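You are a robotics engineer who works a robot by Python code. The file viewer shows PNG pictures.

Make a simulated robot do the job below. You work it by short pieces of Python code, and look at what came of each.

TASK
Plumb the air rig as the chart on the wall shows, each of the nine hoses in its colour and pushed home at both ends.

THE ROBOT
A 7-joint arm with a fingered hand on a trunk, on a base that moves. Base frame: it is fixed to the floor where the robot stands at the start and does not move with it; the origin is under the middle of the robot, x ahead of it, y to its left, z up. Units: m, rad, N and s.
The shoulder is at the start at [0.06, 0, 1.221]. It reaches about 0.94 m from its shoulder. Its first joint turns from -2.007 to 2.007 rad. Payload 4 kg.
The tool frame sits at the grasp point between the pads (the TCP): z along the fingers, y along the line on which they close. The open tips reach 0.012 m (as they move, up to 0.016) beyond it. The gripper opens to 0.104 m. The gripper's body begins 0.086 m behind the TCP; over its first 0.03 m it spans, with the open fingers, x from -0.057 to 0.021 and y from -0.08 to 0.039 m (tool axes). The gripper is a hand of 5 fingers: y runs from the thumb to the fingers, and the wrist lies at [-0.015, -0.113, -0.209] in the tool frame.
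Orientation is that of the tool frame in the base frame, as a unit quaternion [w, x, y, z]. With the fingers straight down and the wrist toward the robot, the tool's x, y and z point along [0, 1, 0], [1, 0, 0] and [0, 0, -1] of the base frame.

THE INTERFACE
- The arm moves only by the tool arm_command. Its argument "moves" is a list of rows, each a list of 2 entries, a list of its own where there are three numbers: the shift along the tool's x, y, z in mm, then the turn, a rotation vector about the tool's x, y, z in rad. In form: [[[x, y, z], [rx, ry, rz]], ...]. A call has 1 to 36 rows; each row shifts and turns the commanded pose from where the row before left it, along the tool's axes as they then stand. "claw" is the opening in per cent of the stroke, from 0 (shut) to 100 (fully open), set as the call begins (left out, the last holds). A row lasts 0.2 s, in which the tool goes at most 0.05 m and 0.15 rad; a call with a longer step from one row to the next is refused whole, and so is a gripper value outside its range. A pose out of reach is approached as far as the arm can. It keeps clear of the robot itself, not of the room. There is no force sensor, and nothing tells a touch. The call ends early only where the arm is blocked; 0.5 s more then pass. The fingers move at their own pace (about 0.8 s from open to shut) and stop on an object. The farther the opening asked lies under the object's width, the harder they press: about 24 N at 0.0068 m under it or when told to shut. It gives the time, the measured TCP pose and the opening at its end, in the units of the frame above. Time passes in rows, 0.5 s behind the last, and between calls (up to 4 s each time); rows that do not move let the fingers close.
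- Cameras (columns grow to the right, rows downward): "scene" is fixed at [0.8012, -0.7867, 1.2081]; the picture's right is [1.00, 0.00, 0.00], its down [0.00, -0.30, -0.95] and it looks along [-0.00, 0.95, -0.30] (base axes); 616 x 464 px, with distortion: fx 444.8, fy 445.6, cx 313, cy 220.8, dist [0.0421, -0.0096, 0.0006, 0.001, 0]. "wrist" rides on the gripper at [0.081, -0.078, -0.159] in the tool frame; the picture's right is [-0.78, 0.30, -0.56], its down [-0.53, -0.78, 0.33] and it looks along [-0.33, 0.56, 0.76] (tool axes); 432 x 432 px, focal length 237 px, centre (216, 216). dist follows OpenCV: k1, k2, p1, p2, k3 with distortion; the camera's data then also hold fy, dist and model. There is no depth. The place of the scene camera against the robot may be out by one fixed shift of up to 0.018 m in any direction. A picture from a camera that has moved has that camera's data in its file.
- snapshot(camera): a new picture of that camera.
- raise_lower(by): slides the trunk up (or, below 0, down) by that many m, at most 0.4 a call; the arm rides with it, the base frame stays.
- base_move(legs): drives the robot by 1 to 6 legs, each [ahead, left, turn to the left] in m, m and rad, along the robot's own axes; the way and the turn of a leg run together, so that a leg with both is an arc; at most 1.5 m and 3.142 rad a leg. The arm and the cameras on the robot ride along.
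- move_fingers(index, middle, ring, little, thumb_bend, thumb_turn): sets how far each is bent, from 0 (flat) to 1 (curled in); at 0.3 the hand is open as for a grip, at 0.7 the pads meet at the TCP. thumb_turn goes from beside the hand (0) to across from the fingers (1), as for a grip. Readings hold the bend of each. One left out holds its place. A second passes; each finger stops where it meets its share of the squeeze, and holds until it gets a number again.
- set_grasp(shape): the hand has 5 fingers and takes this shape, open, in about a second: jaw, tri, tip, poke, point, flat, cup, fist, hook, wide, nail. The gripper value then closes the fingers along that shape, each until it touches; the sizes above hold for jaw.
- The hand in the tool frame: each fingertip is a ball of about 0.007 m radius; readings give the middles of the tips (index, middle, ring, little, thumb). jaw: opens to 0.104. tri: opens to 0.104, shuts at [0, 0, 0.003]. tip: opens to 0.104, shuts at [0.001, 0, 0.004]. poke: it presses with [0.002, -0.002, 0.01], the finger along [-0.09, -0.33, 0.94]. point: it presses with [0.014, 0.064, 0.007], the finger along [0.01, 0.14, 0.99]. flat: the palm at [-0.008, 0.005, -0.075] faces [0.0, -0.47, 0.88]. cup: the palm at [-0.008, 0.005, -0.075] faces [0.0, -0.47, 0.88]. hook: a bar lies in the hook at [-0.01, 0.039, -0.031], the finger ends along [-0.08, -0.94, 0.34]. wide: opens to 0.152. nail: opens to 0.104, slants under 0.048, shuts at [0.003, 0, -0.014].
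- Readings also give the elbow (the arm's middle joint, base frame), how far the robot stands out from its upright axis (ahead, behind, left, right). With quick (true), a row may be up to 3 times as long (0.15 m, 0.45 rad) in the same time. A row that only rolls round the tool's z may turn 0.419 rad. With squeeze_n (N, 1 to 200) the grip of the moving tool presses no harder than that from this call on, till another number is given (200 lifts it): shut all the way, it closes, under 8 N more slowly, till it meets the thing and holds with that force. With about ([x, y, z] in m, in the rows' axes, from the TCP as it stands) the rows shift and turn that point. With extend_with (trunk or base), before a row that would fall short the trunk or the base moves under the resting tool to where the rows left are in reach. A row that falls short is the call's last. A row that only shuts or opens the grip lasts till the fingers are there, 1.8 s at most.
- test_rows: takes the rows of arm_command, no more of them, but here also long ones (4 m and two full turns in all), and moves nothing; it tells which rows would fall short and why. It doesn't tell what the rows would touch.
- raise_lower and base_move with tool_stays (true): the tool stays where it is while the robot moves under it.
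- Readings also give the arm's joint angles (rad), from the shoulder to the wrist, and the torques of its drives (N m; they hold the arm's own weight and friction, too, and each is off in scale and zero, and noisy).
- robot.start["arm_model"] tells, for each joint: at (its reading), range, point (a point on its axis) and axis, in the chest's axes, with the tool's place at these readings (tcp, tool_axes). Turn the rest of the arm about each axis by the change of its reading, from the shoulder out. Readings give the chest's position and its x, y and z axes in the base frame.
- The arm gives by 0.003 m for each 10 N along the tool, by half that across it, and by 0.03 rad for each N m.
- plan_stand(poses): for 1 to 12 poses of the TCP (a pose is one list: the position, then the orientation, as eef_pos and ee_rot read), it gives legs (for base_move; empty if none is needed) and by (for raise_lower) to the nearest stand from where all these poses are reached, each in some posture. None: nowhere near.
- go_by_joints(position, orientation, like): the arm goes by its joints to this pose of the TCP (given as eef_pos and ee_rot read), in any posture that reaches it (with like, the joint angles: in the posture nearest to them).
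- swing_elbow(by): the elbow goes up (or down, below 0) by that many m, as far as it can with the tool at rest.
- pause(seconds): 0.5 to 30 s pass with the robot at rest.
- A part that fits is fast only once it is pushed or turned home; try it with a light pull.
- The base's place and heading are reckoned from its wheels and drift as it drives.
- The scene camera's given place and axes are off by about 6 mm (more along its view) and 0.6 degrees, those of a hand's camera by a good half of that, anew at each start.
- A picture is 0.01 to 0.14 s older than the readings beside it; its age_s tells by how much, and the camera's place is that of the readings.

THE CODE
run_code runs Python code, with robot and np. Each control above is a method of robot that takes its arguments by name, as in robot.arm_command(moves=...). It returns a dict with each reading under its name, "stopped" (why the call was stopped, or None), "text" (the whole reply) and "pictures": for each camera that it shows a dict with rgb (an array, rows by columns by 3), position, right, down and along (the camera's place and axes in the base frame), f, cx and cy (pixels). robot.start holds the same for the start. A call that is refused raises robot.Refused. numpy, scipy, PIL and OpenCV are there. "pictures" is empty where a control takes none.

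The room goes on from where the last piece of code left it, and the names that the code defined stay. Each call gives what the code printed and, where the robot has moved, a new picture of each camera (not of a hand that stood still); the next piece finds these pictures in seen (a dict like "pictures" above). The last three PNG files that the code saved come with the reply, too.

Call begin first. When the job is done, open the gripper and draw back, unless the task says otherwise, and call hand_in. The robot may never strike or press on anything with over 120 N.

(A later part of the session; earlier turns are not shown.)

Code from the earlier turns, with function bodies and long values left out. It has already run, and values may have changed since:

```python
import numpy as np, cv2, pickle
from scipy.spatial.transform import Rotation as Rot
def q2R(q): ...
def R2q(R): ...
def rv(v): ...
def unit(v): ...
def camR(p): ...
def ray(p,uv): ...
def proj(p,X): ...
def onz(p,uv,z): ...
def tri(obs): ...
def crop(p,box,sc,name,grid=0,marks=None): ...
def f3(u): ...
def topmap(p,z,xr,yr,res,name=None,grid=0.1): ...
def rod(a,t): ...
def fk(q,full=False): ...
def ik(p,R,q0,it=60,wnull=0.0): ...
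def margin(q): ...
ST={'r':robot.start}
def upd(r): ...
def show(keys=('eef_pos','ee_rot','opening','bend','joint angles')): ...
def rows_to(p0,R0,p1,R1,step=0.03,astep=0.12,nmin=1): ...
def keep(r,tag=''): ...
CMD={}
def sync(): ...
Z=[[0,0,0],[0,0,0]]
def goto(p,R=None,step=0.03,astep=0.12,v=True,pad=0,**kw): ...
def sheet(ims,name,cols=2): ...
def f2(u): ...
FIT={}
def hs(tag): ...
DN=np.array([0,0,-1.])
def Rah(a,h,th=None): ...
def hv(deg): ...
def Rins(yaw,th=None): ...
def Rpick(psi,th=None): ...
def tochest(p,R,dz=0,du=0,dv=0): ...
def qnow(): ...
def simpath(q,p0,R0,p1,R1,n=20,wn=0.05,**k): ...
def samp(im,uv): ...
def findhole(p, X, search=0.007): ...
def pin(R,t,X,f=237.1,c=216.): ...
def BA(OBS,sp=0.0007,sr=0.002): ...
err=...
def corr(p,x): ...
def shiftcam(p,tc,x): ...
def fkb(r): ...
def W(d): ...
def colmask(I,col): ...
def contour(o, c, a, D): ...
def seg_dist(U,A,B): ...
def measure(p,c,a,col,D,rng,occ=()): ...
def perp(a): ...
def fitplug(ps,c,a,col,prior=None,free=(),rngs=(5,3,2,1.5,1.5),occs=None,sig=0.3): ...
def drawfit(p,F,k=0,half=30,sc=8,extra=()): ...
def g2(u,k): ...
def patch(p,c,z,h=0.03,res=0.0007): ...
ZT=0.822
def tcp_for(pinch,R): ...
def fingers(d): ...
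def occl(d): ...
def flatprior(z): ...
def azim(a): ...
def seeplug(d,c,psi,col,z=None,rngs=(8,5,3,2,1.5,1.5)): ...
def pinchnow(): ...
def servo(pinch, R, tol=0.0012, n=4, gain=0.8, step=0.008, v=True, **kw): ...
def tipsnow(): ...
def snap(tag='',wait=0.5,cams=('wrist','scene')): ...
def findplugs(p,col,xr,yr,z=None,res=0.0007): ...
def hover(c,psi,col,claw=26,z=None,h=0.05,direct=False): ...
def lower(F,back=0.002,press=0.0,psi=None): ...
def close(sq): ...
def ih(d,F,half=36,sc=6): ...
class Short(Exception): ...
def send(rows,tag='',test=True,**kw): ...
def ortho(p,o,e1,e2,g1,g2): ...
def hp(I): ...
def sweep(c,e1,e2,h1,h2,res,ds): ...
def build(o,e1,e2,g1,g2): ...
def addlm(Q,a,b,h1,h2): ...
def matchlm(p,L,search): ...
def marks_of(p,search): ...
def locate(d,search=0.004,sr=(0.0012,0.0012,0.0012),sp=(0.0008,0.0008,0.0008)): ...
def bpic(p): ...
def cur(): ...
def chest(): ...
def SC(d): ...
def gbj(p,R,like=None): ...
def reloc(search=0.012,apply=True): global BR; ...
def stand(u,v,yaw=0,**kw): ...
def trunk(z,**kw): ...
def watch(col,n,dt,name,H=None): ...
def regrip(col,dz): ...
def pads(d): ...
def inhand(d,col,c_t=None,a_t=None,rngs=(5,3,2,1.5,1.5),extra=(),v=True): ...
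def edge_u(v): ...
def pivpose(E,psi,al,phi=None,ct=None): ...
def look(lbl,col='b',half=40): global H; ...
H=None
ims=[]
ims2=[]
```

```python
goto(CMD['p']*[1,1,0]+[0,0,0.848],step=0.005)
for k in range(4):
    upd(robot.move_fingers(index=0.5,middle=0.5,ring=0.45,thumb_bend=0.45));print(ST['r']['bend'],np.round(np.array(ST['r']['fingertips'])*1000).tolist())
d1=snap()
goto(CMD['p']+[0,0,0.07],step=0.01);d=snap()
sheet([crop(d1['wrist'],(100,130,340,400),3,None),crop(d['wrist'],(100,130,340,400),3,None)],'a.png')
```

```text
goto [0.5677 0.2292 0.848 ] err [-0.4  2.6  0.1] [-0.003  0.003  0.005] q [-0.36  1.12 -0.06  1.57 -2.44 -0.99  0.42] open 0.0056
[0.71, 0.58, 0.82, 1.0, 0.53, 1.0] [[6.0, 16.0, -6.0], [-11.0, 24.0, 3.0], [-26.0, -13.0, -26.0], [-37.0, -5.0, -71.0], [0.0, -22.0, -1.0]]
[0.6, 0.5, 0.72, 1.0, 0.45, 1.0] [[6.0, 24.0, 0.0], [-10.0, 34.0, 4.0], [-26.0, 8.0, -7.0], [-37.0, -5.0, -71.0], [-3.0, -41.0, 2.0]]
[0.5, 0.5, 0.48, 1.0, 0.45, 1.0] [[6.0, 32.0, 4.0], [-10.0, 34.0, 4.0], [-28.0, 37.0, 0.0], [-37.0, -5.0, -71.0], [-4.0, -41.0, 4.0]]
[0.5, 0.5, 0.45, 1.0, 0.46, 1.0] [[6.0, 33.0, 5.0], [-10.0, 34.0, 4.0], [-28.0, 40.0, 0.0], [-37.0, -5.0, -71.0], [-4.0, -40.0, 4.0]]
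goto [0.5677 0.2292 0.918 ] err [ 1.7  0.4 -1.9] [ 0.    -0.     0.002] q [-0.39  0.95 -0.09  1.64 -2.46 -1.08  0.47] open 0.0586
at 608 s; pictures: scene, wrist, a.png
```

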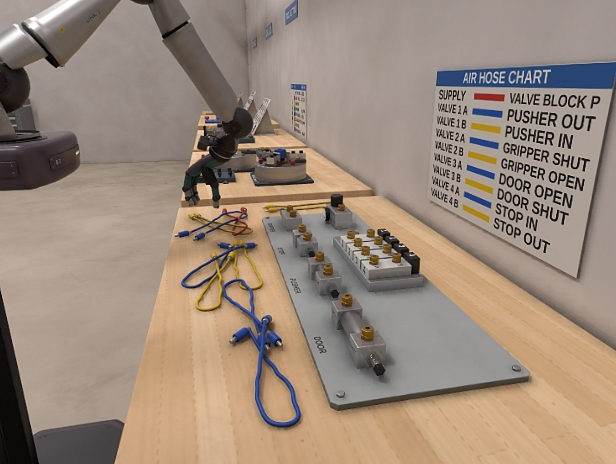

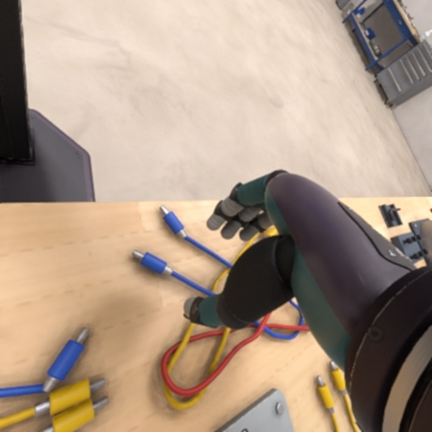

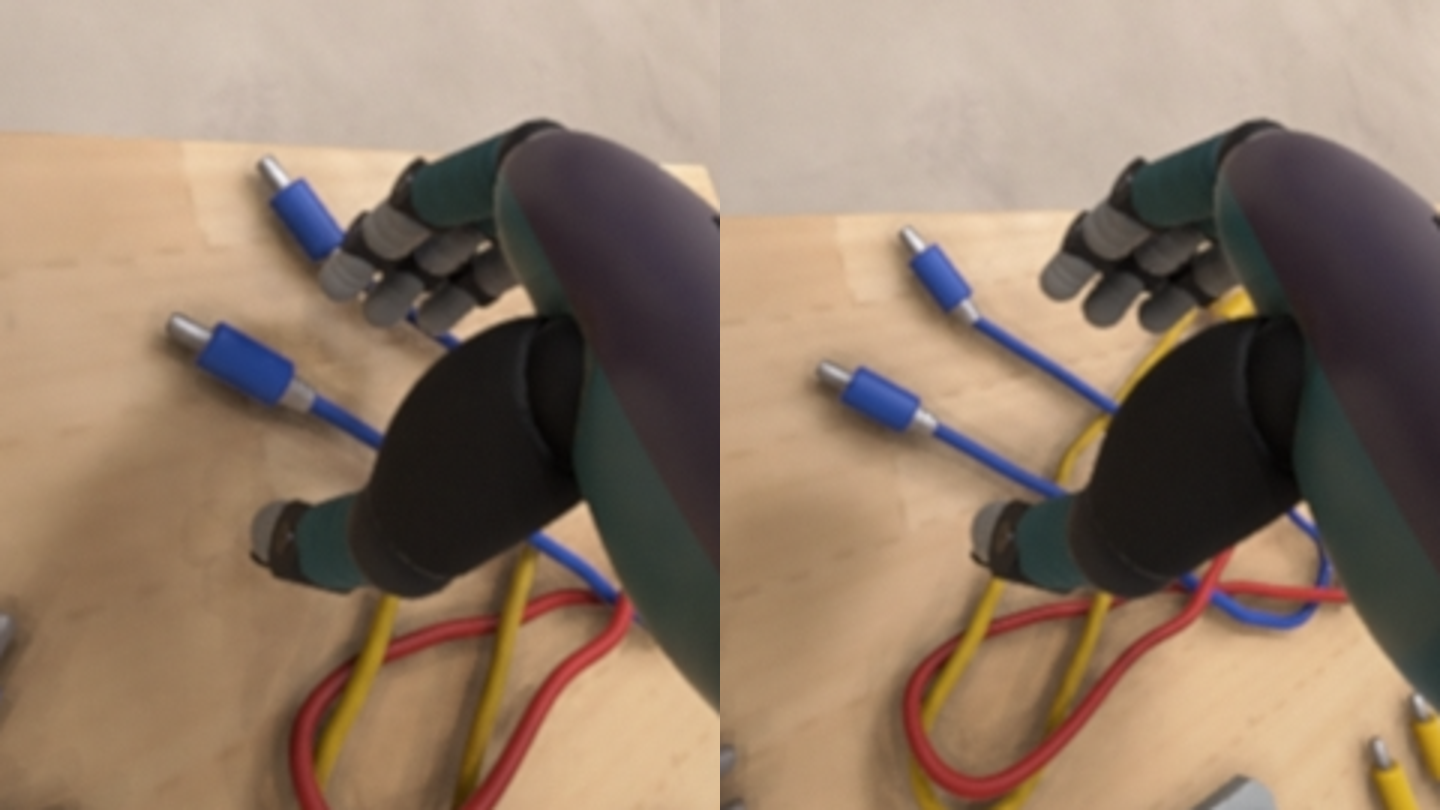

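```python
A=onz(W(d),(184.7,236.3),ZT+0.007);B=onz(W(d),(226.3,264),ZT+0.006);print(A,B)
hd=unit((A-B)*[1,1,0]);psi=azim(hd);g=A-0.011*hd;print(psi,g)
goto(CMD['p']+[0,0,0.02],v=False);upd(robot.set_grasp(shape='nail'));send([Z]*12,claw=16);show(('opening','fingertips'))
R=Rpick(psi);goto(tcp_for(g+[0,0,0.04],R),R,v=False);servo(g+[0,0,0.009],R,n=2)
d0=snap()
goto(CMD['p']*[1,1,0]+[0,0,tcp_for([0,0,ZT+0.0055],R)[2]],step=0.003);print(pinchnow())
close(5);d1=snap()
goto(CMD['p']+[0,0,0.02],step=0.005);d2=snap()
sheet([crop(x['wrist'],(140,190,280,330),4,None) for x in(d0,d1,d2)],'a.png',3)
```

```text
[0.5297 0.2616 0.829 ] [0.5728 0.3148 0.828 ]
-129.06690630887303 [0.5366 0.2702 0.829 ]
{'opening': 0.0168, 'fingertips': [[0.0034, 0.0162, -0.0138], [-0.0084, -0.0042, -0.047], [-0.0251, -0.007, -0.0553], [-0.0371, -0.0085, -0.0614], [0.0019, -0.0155, -0.0147]]}
servo [0.5366 0.2702 0.838 ] err [-0.3 -2.1 -0.7] [-0.004  0.005 -0.002] tries 1 open 0.0168
goto [0.5371 0.2701 0.8129] err [-0.9  2.6  0.1] [-0.006  0.006 -0.002] q [-0.43  1.19  0.    1.58 -2.36 -0.87  0.44] open 0.017
[0.5351 0.2703 0.8276]
closed 0.0008 [0.0043, 0.0041, -0.0148] [0.003, -0.0127, -0.0151]
goto [0.5371 0.2701 0.8329] err [ 0.9  1.2 -1.2] [-0.004  0.005 -0.002] q [-0.43  1.14 -0.01  1.61 -2.37 -0.89  0.46] open 0.0002
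at 624 s; pictures: scene, wrist, a.png
```

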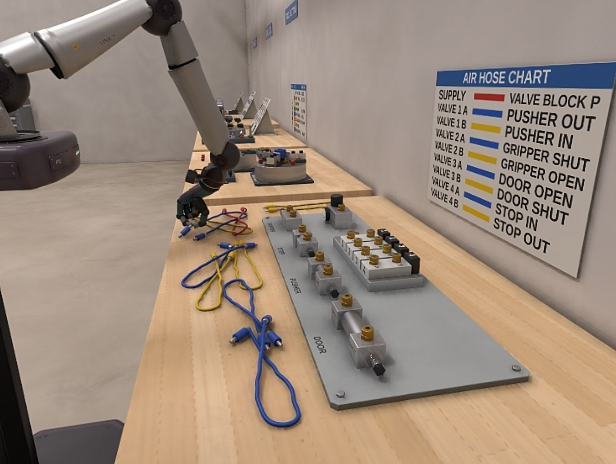

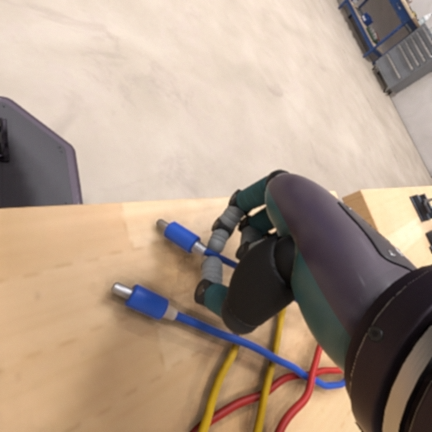

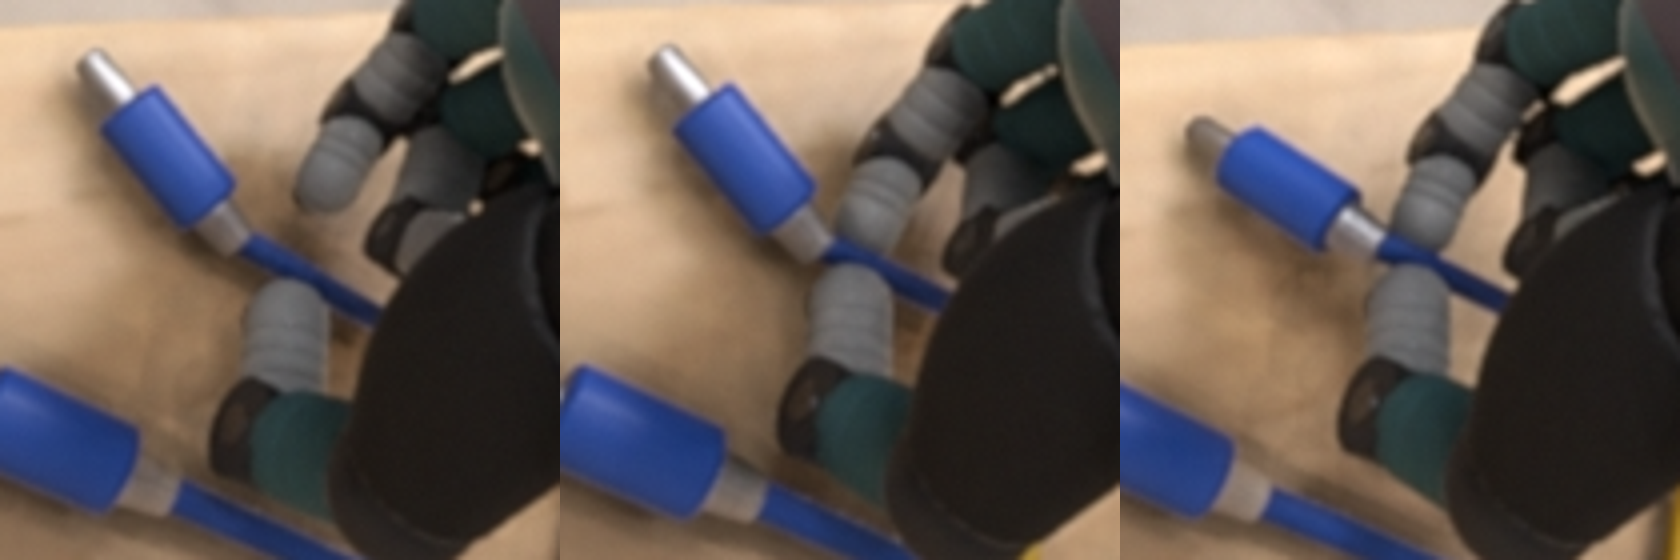

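```python
goto(CMD['p']+[0.01,-0.005,0.05],step=0.006)
ds=[snap(wait=0.5) for k in range(4)]
ims=[crop(x['wrist'],(140,190,280,330),3,None) for x in ds]
for x in ds:
    p=SC(x);u=proj(p,pinchnow());ims.append(crop(p,(u[0]-30,u[1]-25,u[0]+30,u[1]+35),7,None))
sheet(ims,'a.png',4);show(('opening','fingertips'))
```

```text
goto [0.5471 0.2651 0.8829] err [-1.   3.  -1.6] [-0.006  0.006 -0.002] q [-0.44  1.02 -0.04  1.65 -2.39 -0.97  0.5 ] open 0.0002
{'opening': 0.0002, 'fingertips': [[0.0047, 0.0038, -0.0129], [-0.0089, -0.0035, -0.0571], [-0.0251, -0.0047, -0.0643], [-0.0369, -0.0057, -0.0686], [0.003, -0.0127, -0.0151]]}
at 629 s; pictures: scene, wrist, a.png
```

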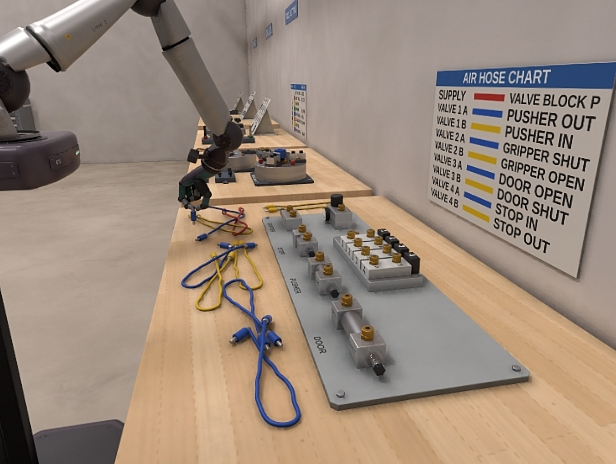

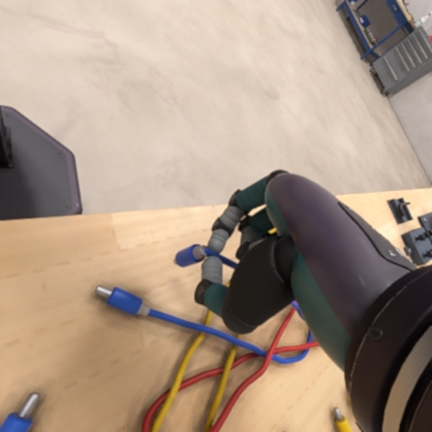

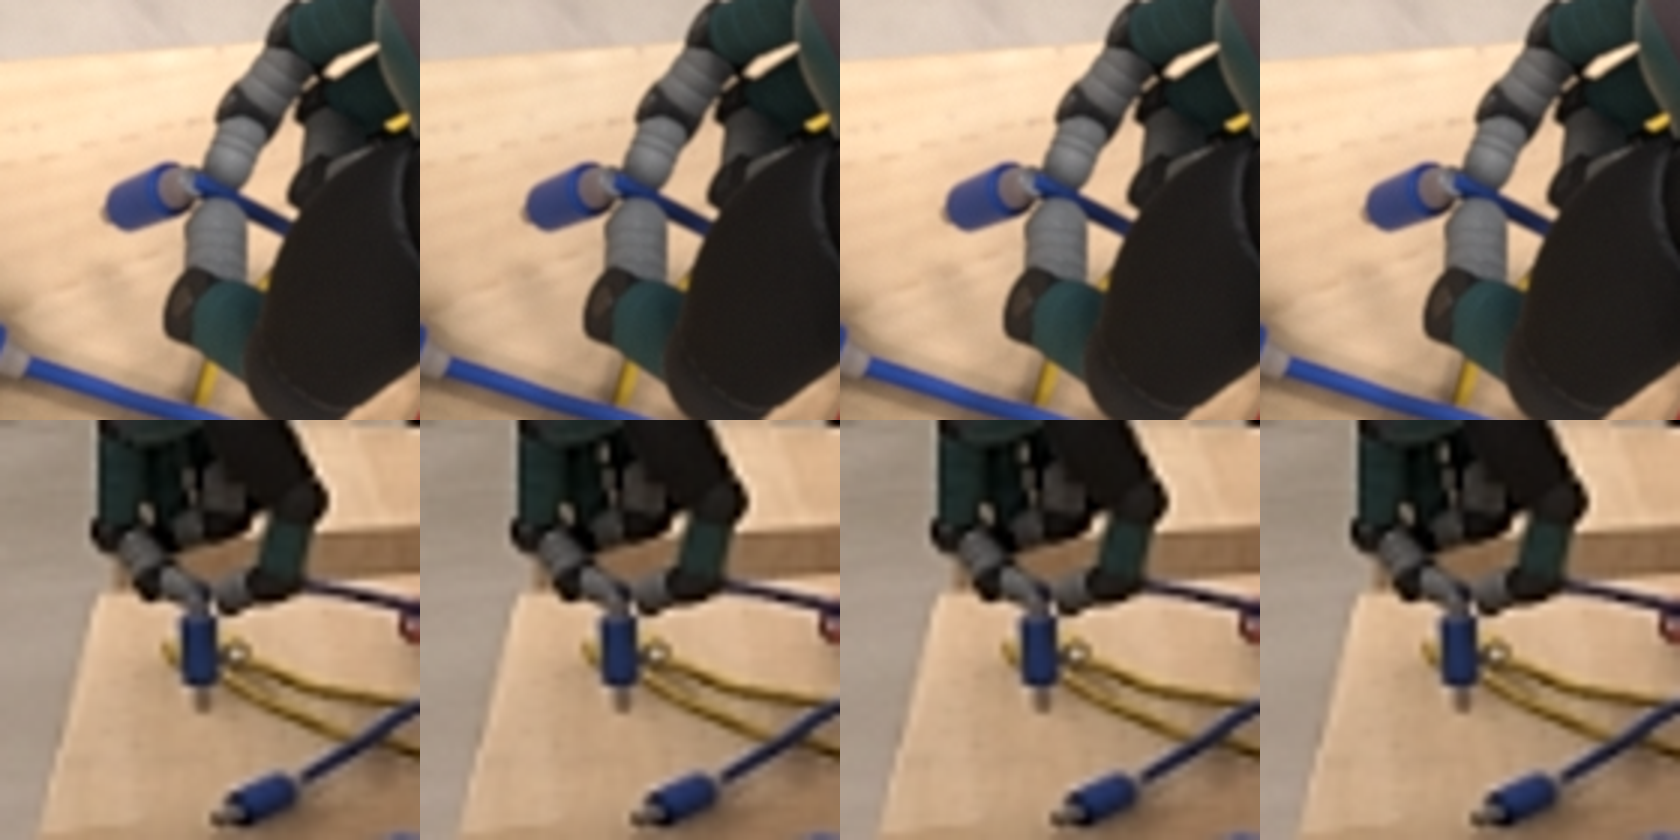

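```python
goto(CMD['p']+[0.03,0.03,0.03],Rpick(215),step=0.006,astep=0.05)
d=snap()
sheet([crop(d['wrist'],(60,160,400,432),3,None),crop(d['scene'],(165,175,275,255),9,None)],'a.png',1)
```

```text
goto [0.5771 0.2951 0.9129] err [0.2 1.5 0. ] [-0.005  0.007  0.001] q [-0.45  0.96 -0.05  1.63 -2.25 -0.93  0.69] open 0.0002
at 632 s; pictures: scene, wrist, a.png
```

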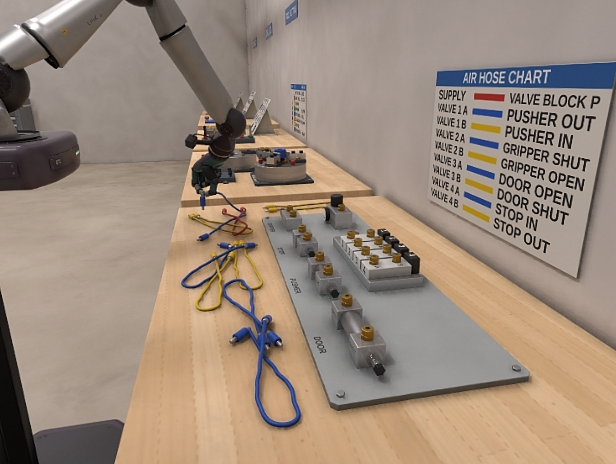

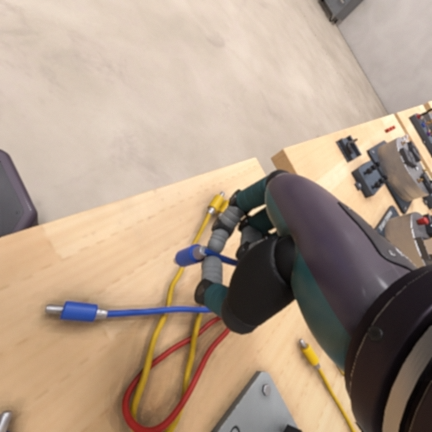

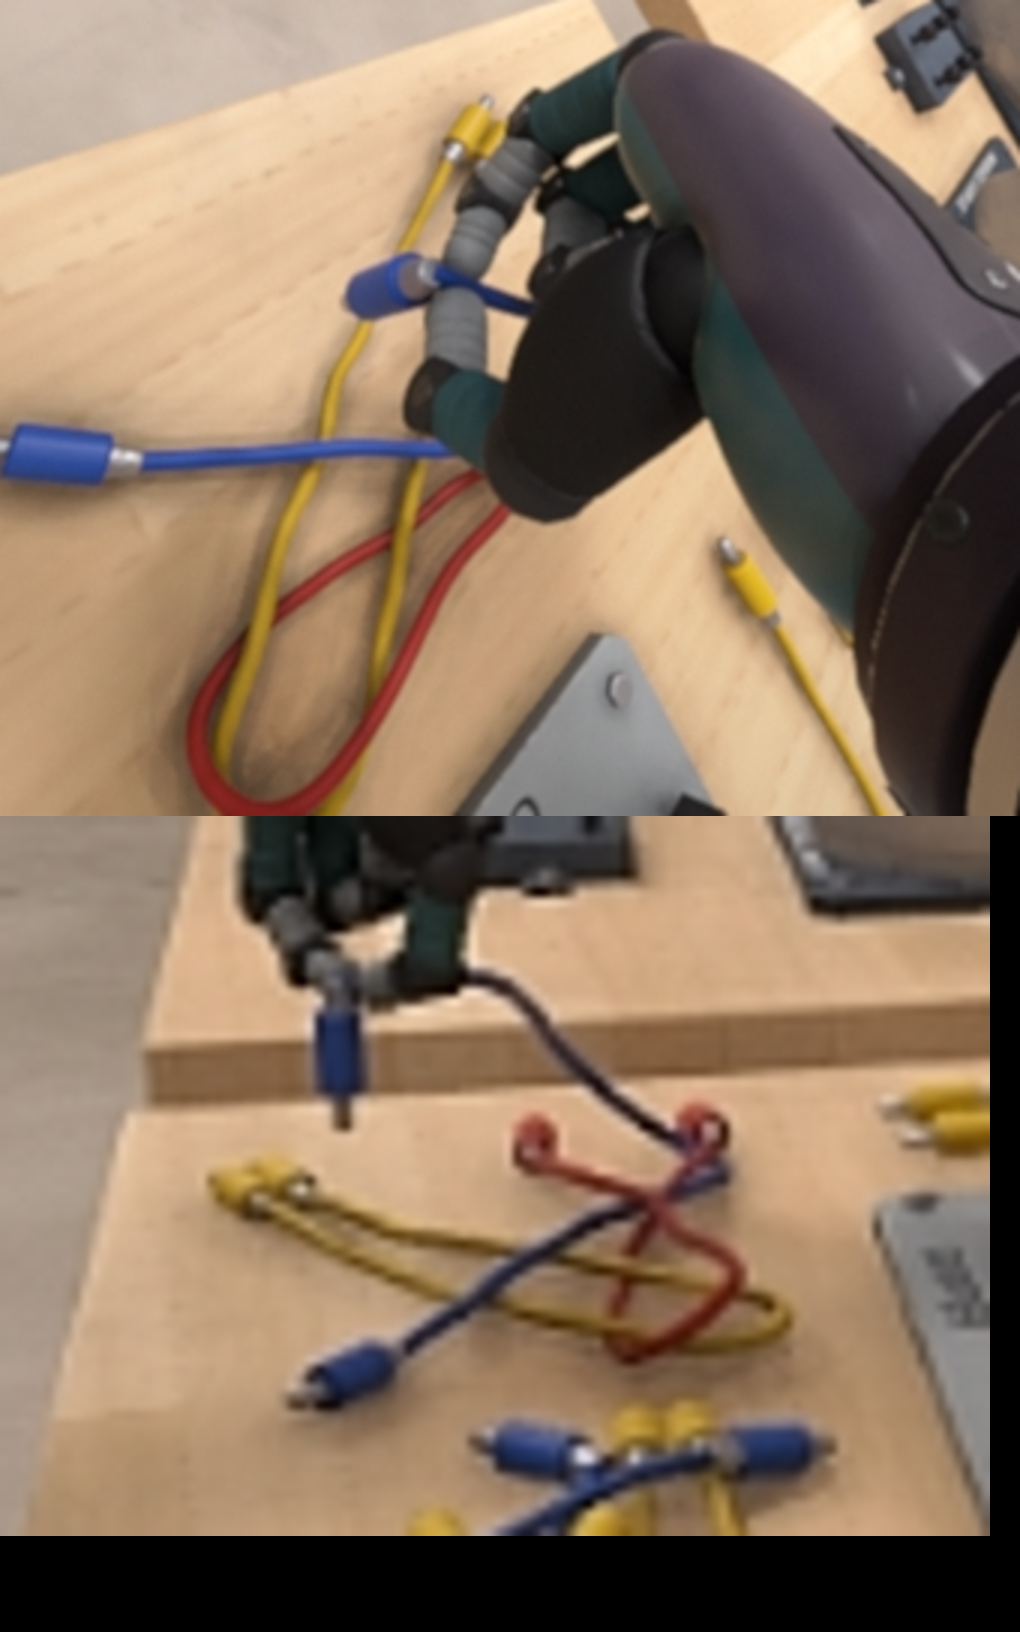

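```python
ims=[];ims2=[]
for p,ps_ in [([0.63,0.34,0.98],200),([0.66,0.36,1.05],180),([0.68,0.34,1.12],160),([0.68,0.30,1.19],140)]:
    goto(p,Rpick(ps_),step=0.01,astep=0.06);d=snap()
    ims.append(crop(d['scene'],(165,60,305,260),3,None));ims2.append(crop(d['wrist'],(140,190,280,330),3,None))
    if colmask(d['wrist']['rgb'][240:270,170:225],'b').sum()<50: print('lost');break
sheet(ims+ims2,'a.png',len(ims))
```

```text
goto [0.63 0.34 0.98] err [ 0.9  2.1 -0.3] [-0.002  0.006  0.004] q [-0.5   0.87 -0.09  1.51 -2.2  -0.95  1.01] open 0.0002
goto [0.66 0.36 1.05] err [1.3 3.9 1.3] [ 0.003  0.008 -0.001] q [-0.58  0.73 -0.18  1.53 -2.13 -0.85  1.35] open 0.0002
goto [0.68 0.34 1.12] err [-0.4  2.2  0.8] [-0.004  0.001  0.003] q [-0.66  0.56 -0.3   1.59 -2.18 -0.76  1.71] open 0.0002
goto [0.68 0.3  1.19] err [ 0.4  4.3 -0.6] [0.002 0.004 0.004] q [-0.82  0.38 -0.5   1.67 -2.36 -0.68  2.15] open 0.0002
at 644 s; pictures: scene, wrist, a.png
```

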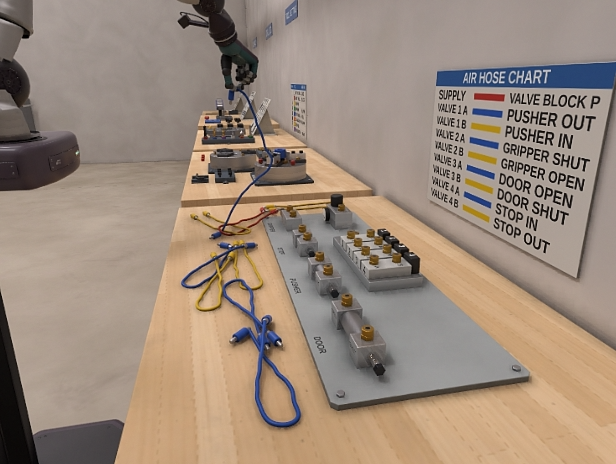

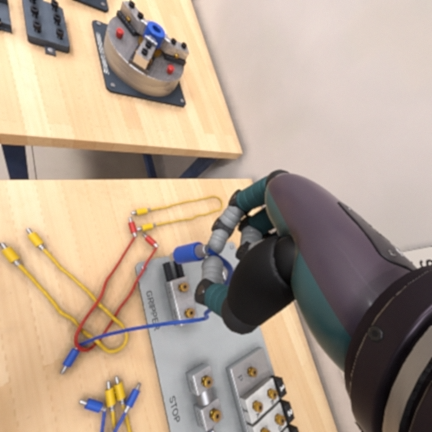

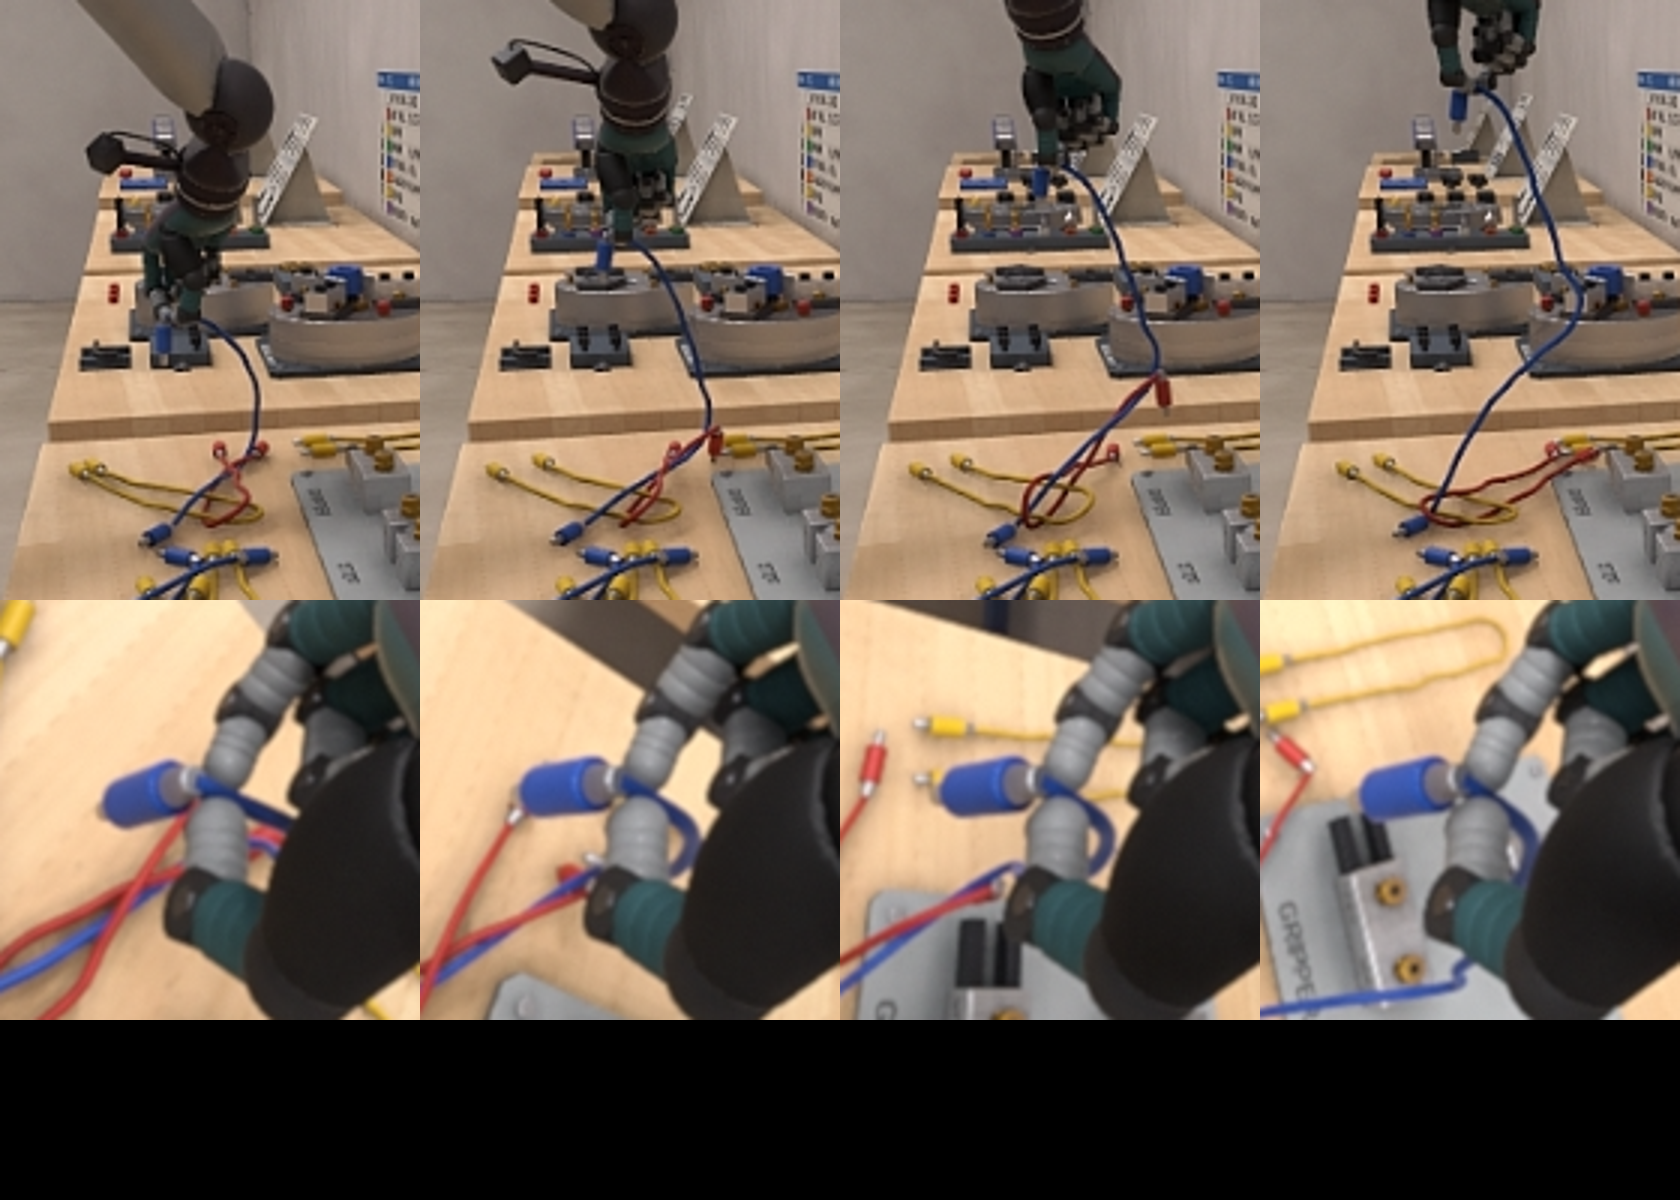

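```python
goto([0.64,0.27,1.12],Rpick(110),step=0.01,astep=0.06)
stand(0.27,-0.05)
goto([0.78,0.10,1.06],Rpick(70),step=0.01,astep=0.06)
R=Rpick(20,-0.3);goto([0.86,-0.03,1.0],R,step=0.01,astep=0.06)
d=reloc()
sheet([crop(d['wrist'],(110,160,310,360),4,None),crop(d['scene'],(190,130,410,290),4,None)],'a.png')
```

```text
goto [0.64 0.27 1.12] err [1.7 2.5 0.9] [-0.002  0.004  0.002] q [-1.29  0.42 -0.89  1.97 -2.41 -0.32  2.7 ] open 0.0002
stand [ 0.273  -0.0506  1.219 ] tool [0.7495 0.1923 1.1212]
goto [0.78 0.1  1.06] err [ 0.8 -1.4 -1.3] [ 0.003  0.004 -0.002] q [-1.48  1.13 -1.44  1.98 -1.86 -0.64  3.02] open 0.0002
Traceback (most recent call last):
  File "code68", line 5, in <module>
    R=Rpick(20,-0.3);goto([0.86,-0.03,1.0],R,step=0.01,astep=0.06)
                     ~~~~^^^^^^^^^^^^^^^^^^^^^^^^^^^^^^^^^^^^^^^^^
Short: would fall short: row 2, 3, 4, 5, 6, 7, 8, 9, 10, 11, 12, 13, 14, 15, 16, 17 (row 2: joint 7 at its end (1 is at the shoulder); short by 0.01 m and 0.052 rad; another posture of the arm reaches the last pose; with extend_with the robot looks for a place from which the rows are in reach)
fingertips at the last pose, as now bent (base frame): [[0.852, 0.163, 1.011], [0.848, 0.169, 1.057], [0.836, 0.163, 1.069], [0.827, 0.159, 1.077], [0.842, 0.177, 1.014]]
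at 651 s; pictures: scene, wrist
```

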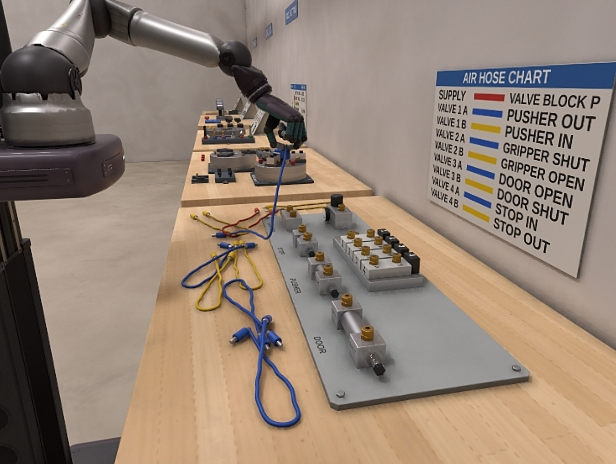

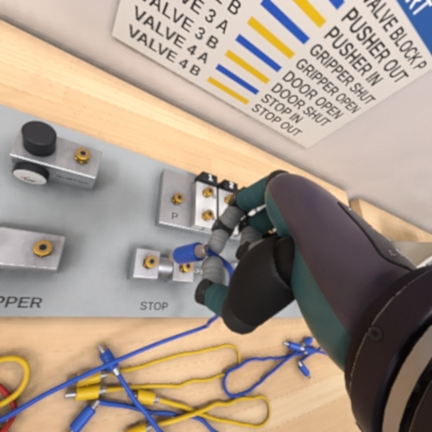

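```python
r=upd(robot.swing_elbow(by=0.3));print(r['joint angles'],r['elbow'],err(CMD['p'],CMD['R']))
R=Rpick(20,-0.3)
print(robot.test_rows(moves=rows_to(CMD['p'],CMD['R'],np.array([0.86,-0.03,1.0]),R,0.01,0.06))['text'])
```

```text
[-1.475, 1.127, -1.436, 1.986, -1.857, -0.641, 3.016] [0.2909, 0.3355, 1.3711] (array([ 0.378 , -1.6233, -1.2   ]), array([-0.0002,  0.0045, -0.0024]))
would fall short: row 2, 3, 4, 5, 6, 7, 8, 9, 10, 11, 12, 13, 14, 15, 16, 17 (row 2: joint 7 at its end (1 is at the shoulder); short by 0.01 m and 0.052 rad; another posture of the arm reaches the last pose; with extend_with the robot looks for a place from which the rows are in reach)
fingertips at the last pose, as now bent (base frame): [[0.852, 0.163, 1.011], [0.848, 0.169, 1.057], [0.836, 0.163, 1.069], [0.827, 0.159, 1.077], [0.842, 0.177, 1.014]]
at 652 s; pictures: scene, wrist
```

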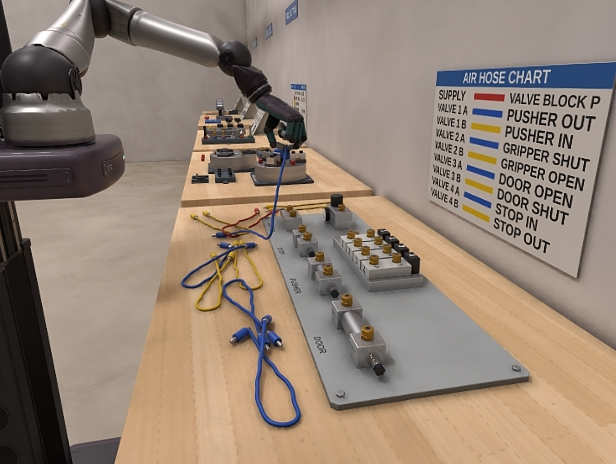

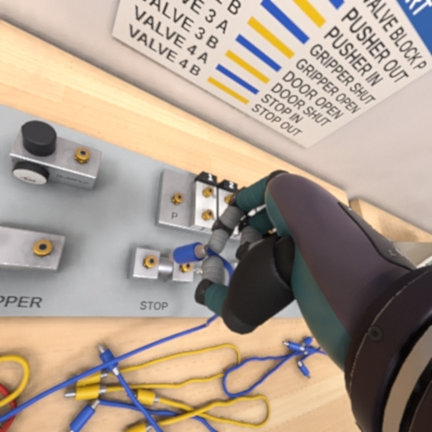

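```python
lib20=r'''
def iks(p,R,n=60,seed=0,**k):
    rs=np.random.RandomState(seed);out=[]
    for i in range(n):
        q=np.array([rs.uniform(-1.2,1.2),rs.uniform(0.5,1.6),rs.uniform(-0.7,0.7),rs.uniform(0.8,2.2),rs.uniform(-2.8,2.8),rs.uniform(-1.5,1.5),rs.uniform(-2.8,2.8)])
        q,e=ik(*tochest(p,R,**k),q,it=50)
        if e<1e-3: out.append(q)
    return out
def jpath(q0,q1):
    c,CR=chest();P=[];A=[];R0=fk(q0)[1]
    for t in np.linspace(0,1,21):
        p,R=fk(q0+(q1-q0)*t);P.append(c+CR@p);A.append(np.linalg.norm(Rot.from_matrix(R@R0.T).as_rotvec()))
    P=np.array(P);return P.min(0),P.max(0),max(A)
'''
open('lib20.py','w').write(lib20); exec(lib20)
sol=[q for q in iks(CMD['p'],CMD['R']) if q[6]<1.5 and q[2]<0.2]
sol.sort(key=lambda q:np.abs(q-qnow()).sum())
for q in sol[:6]: print(q.round(2),jpath(qnow(),q),simpath(q,CMD['p'],CMD['R'],np.array([0.9,-0.05,0.93]),Rpick(10,-0.3))[0].round(2))
```

```text
[-1.    0.52 -0.62  1.98 -0.6   0.33  1.39] (array([0.7799, 0.0966, 1.051 ]), array([0.8314, 0.1132, 1.0601]), np.float64(0.23157269936351269)) [-0.49  1.29 -0.61  1.01 -0.06  1.21  1.53]
[-1.04  0.54 -0.67  1.98 -0.52  0.32  1.33] (array([0.7799, 0.096 , 1.0547]), array([0.8343, 0.1156, 1.0621]), np.float64(0.24989956891471)) [-0.5   1.3  -0.64  1.01 -0.03  1.21  1.51]
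[-1.13  0.58 -0.78  1.98 -0.31  0.29  1.15] (array([0.78  , 0.0936, 1.059 ]), array([0.8409, 0.1206, 1.0755]), np.float64(0.29406193239006473)) [-0.54  1.32 -0.72  1.01  0.06  1.21  1.47]
[-1.25  0.66 -0.95  1.98  0.15  0.28  0.75] (array([0.7799, 0.0852, 1.0598]), array([0.8534, 0.1272, 1.1007]), np.float64(0.3799732129076897)) [-0.6   1.39 -0.9   1.01  0.26  1.23  1.37]
[-1.25  0.67 -0.96  1.98  0.16  0.28  0.74] (array([0.7799, 0.0849, 1.0598]), array([0.8538, 0.1273, 1.1016]), np.float64(0.3826636830062769)) [-0.6   1.39 -0.91  1.01  0.27  1.23  1.37]
[-1.27  0.68 -0.99  1.98  0.25  0.29  0.66] (array([0.7799, 0.0824, 1.0598]), array([0.8559, 0.128 , 1.106 ]), np.float64(0.398168820094457)) [-0.61  1.41 -0.94  1.01  0.3   1.23  1.35]
at 652 s; pictures: none, as the robot has not moved
```

```python
gbj(CMD['p'],CMD['R'],like=sol[1])
R=Rpick(20,-0.3);goto([0.86,-0.03,1.0],R,step=0.01,astep=0.06)
d=reloc()
sheet([crop(d['wrist'],(110,160,310,360),4,None),crop(d['scene'],(190,130,410,290),4,None)],'a.png')
```

```text
Traceback (most recent call last):
  File "code71", line 2, in <module>
    gbj(CMD['p'],CMD['R'],like=sol[1])
    ~~~^^^^^^^^^^^^^^^^^^^^^^^^^^^^^^^
Refused: it found no way there; nothing moved
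at 652 s; pictures: scene, wrist
```

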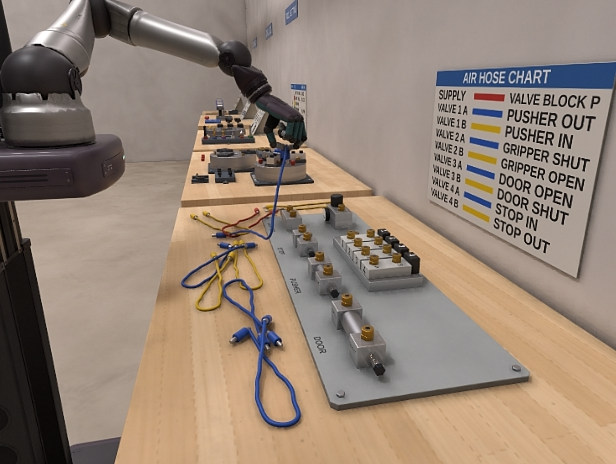

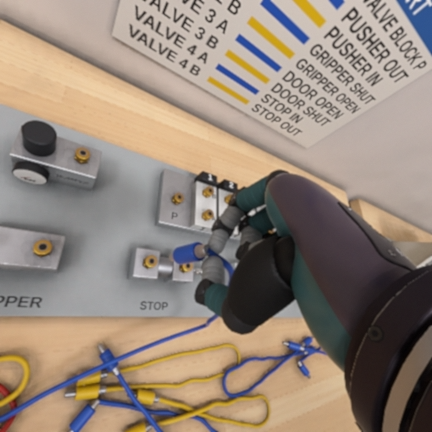

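```python
goto(CMD['p'],Rpick(88),astep=0.06)
try:
    gbj(CMD['p'],Rpick(70),like=sol[1])
except robot.Refused as e:
    print(e);r=upd(robot.swing_elbow(by=0.3));print(r['joint angles'],r['elbow'])
```

```text
goto [0.78 0.1  1.06] err [ 2.1 -0.6 -0.7] [ 0.     0.    -0.006] q [-1.38  0.92 -1.31  2.04 -1.6  -0.54  2.38] open 0.0002
it found no way there; nothing moved
[-1.117, 0.578, -0.867, 2.042, -2.185, -0.166, 2.744] [0.3734, 0.2068, 1.5131]
at 655 s; pictures: scene, wrist
```

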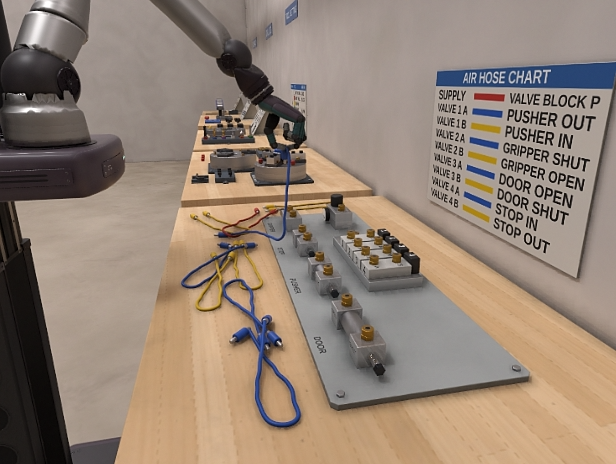

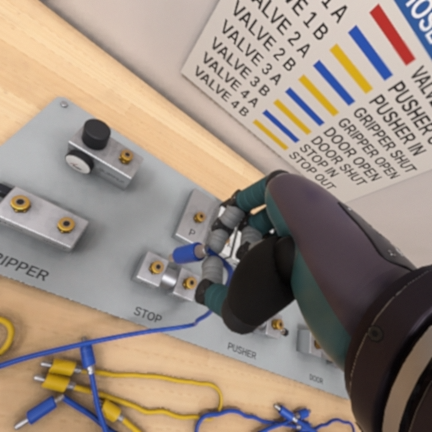

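```python
lib21=r'''
def fkB(q):
    c,CR=chest();p,R=fk(q);return c+CR@p,CR@R
def goj(q1,dq=0.06,v=True):
    q0=qnow();q1=np.array(q1,float);n=int(np.ceil(np.abs(q1-q0).max()/dq));pa,Ra=fkB(q0)
    dp=CMD['p']-pa;dR=CMD['R']@Ra.T;rows=[];p,R=CMD['p'],CMD['R']
    for i in range(1,n+1):
        p2,R2=fkB(q0+(q1-q0)*i/n);p2=p2+dp;R2=dR@R2;rows+=rows_to(p,R,p2,R2,0.03,0.12);p,R=p2,R2
    send(rows)
    if v: print('goj',qnow().round(2),'wanted',q1.round(2),CMD['p'])
'''
open('lib21.py','w').write(lib21); exec(lib21)
q=qnow();q[5]=0.3;print(fkB(q)[0]);goj(q)
q2,e=ik(*tochest([0.78,0.08,1.06],Rpick(60)),[-1.0,0.55,-0.62,1.98,-0.6,0.4,1.39]);print(q2,jpath(qnow(),q2))
goj(q2)
```

```text
[0.8557 0.0521 1.1261]
goj [-1.05  0.54 -0.77  2.04 -2.13  0.35  2.65] wanted [-1.12  0.58 -0.87  2.04 -2.18  0.3   2.74] [0.8543 0.054  1.127 ]
[-1.0235  0.5492 -0.6579  1.9673 -0.5535  0.4188  1.4949] (array([0.78  , 0.0421, 1.06  ]), array([0.8558, 0.08  , 1.1261]), np.float64(0.5887740513918841))
goj [-0.86  0.5  -0.45  1.97 -0.78  0.48  1.66] wanted [-1.02  0.55 -0.66  1.97 -0.55  0.42  1.49] [0.7784 0.0813 1.0609]
at 664 s; pictures: scene, wrist
```

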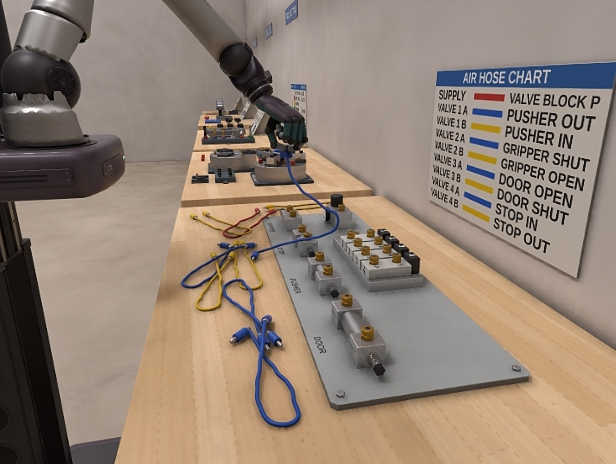

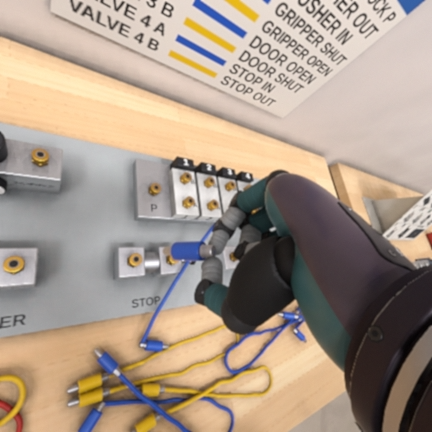

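```python
R=Rpick(20,-0.3);goto([0.86,-0.04,1.0],R,step=0.01,astep=0.06)
d=reloc()
sheet([crop(d['wrist'],(110,160,310,360),4,None),crop(d['scene'],(210,130,430,290),4,None)],'a.png')
```

```text
goto [ 0.86 -0.04  1.  ] err [-0.5 -1.  -1.9] [-0.001 -0.001  0.   ] q [-0.5   0.97 -0.4   1.34 -0.39  1.09  1.57] open 0.0002
reloc [-1.4  0.3 -0.7 -3.1 -0.4  0.1] 11 res 0.24
at 668 s; pictures: scene, wrist, a.png
```

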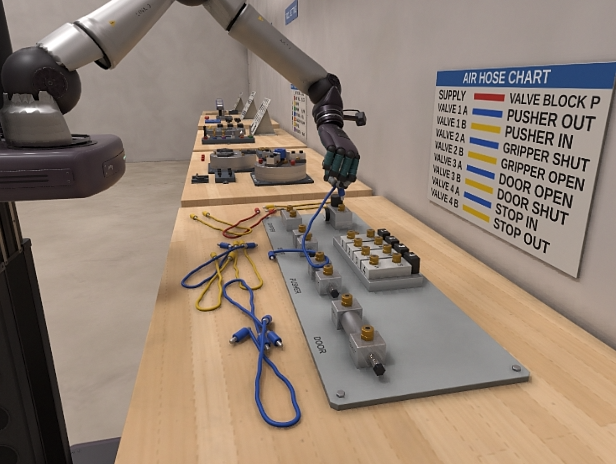

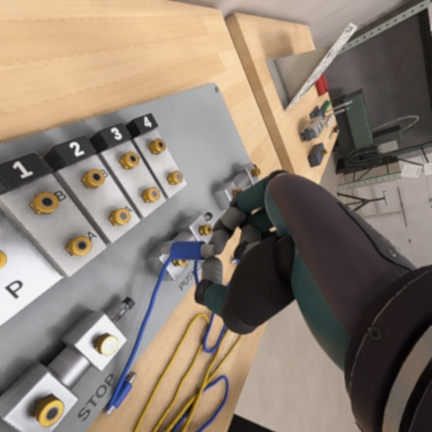

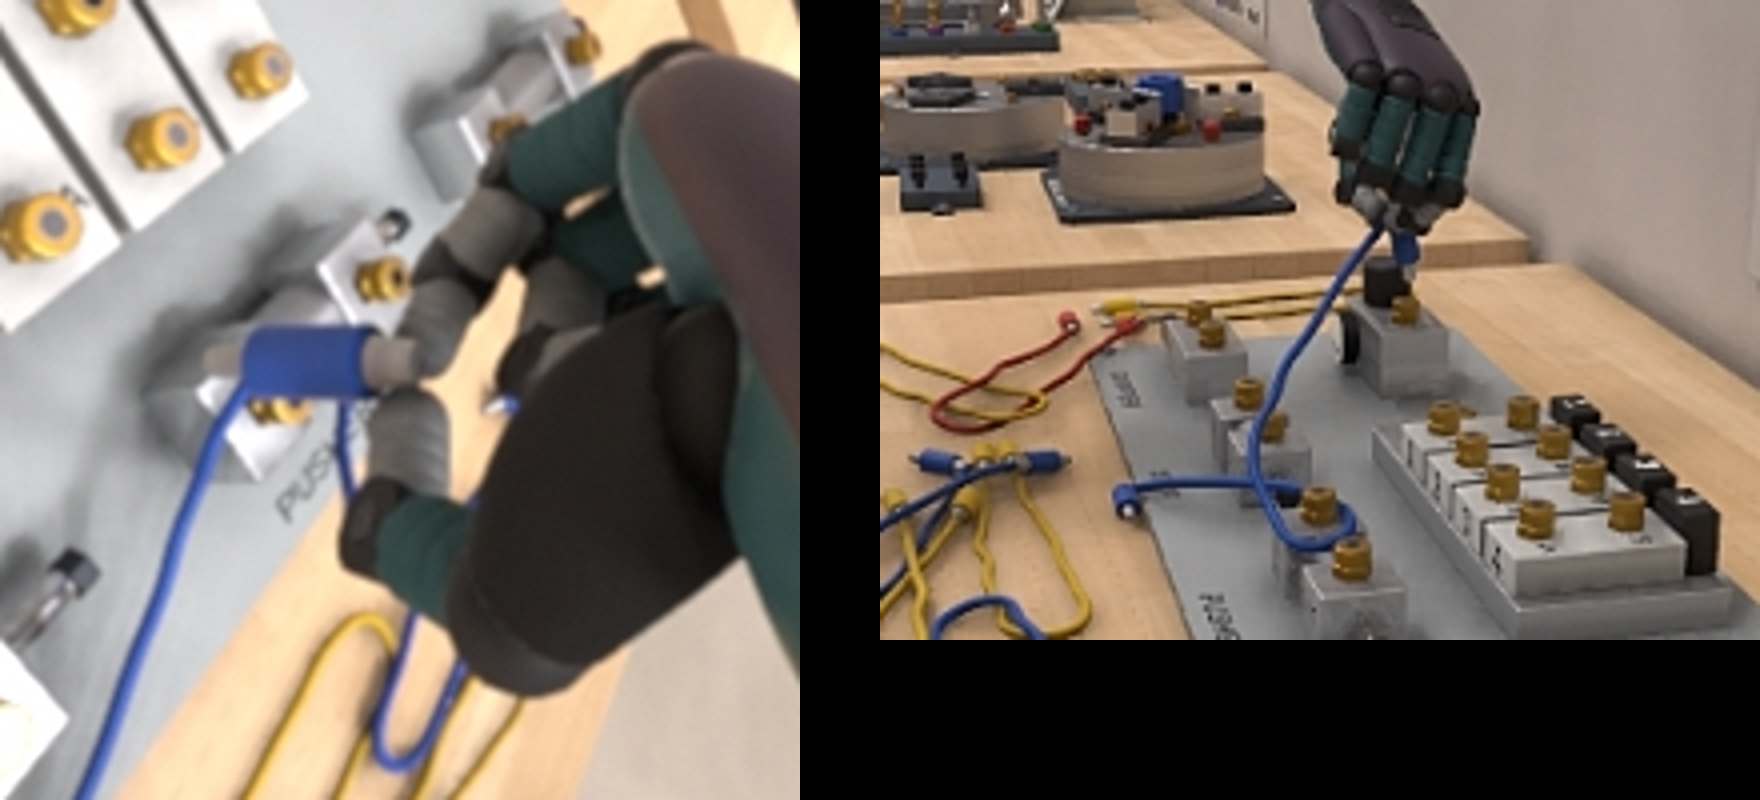

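```python
lib22=r'''
def snapn(n=3,wait=0.6,tag=''):
    d=snap(tag,wait)
    for c in('wrist','scene'):
        L=[d[c]['rgb'].astype(np.float32)]+[robot.snapshot(camera=c)['pictures'][c]['rgb'].astype(np.float32) for i in range(n-1)]
        d[c]['rgb']=np.mean(L,0).round().astype(np.uint8)
    return d
def hang(d,col,G=None,sa=0.15,rngs=(5,3,2,1.5,1.5),scene=True):
    x,n,pw=locate(d);P,R=d['tool'];P=P+x[3:];R=rv(x[:3])@R
    ct=np.array([0.011,-0.004,-0.014]) if G is None else G['top_t'];a=DN if G is None else G['a']
    c=P+R@ct+0.022*a
    def prior(c,a): return np.r_[a[:2]/sa,(R.T@(c-0.022*a-P)-ct)/0.006]
    i,t=fingers(d);oc=[(i,i+R@[0,0.02,-0.004],0.007),(t,t+R@[0,-0.022,0],0.008)]
    ps=[pw]+([SC(d)] if scene else [])
    F=fitplug(ps,c,a,col,prior=prior,rngs=rngs,occs=[(),oc][:len(ps)])
    F['top_t']=R.T@(F['c']-0.022*F['a']-P);F['ps']=ps;F['P']=P;F['R']=R;F['nl']=n
    return F
def rep(F,port):
    e=(F['tip']-FIT[port])*1000;ec=(F['c']-FIT[port])*1000
    print('tip-port',e.round(1),'centre',ec[:2].round(1),'lean deg',np.degrees(F['a'][:2]).round(1),'top_t',(F['top_t']*1000).round(1),F['n'],'lm',F['nl'],'cost %.2f'%F['cost'],'sd',np.sqrt(np.diag(F['cov'])[:3]).round(1))
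def view(F,port,name=None):
    th=np.linspace(0,2*np.pi,16,endpoint=False);ring=[FIT[port]]+[FIT[port]+0.009*np.array([np.cos(t),np.sin(t),0]) for t in th]
    ims=[drawfit(F['ps'][0],F,0,half=48,sc=6,extra=ring)]
    if len(F['ps'])>1: ims.append(drawfit(F['ps'][1],F,1,half=24,sc=12,extra=ring[:1]))
    if name: sheet(ims,name)
    return ims
'''
open('lib22.py','w').write(lib22); exec(lib22)
d=snapn();G=hang(d,'b');rep(G,'2A');view(G,'2A','a.png')
```

```text
tip-port [-27.5  33.1  79.9] centre [-32.5  30.2] lean deg [11.4  6.5] top_t [  8.8  -5.6 -23.9] [21, 14] lm 11 cost 0.89 sd [0.3 0.3 0.3]
at 669 s; pictures: scene, wrist, a.png
```

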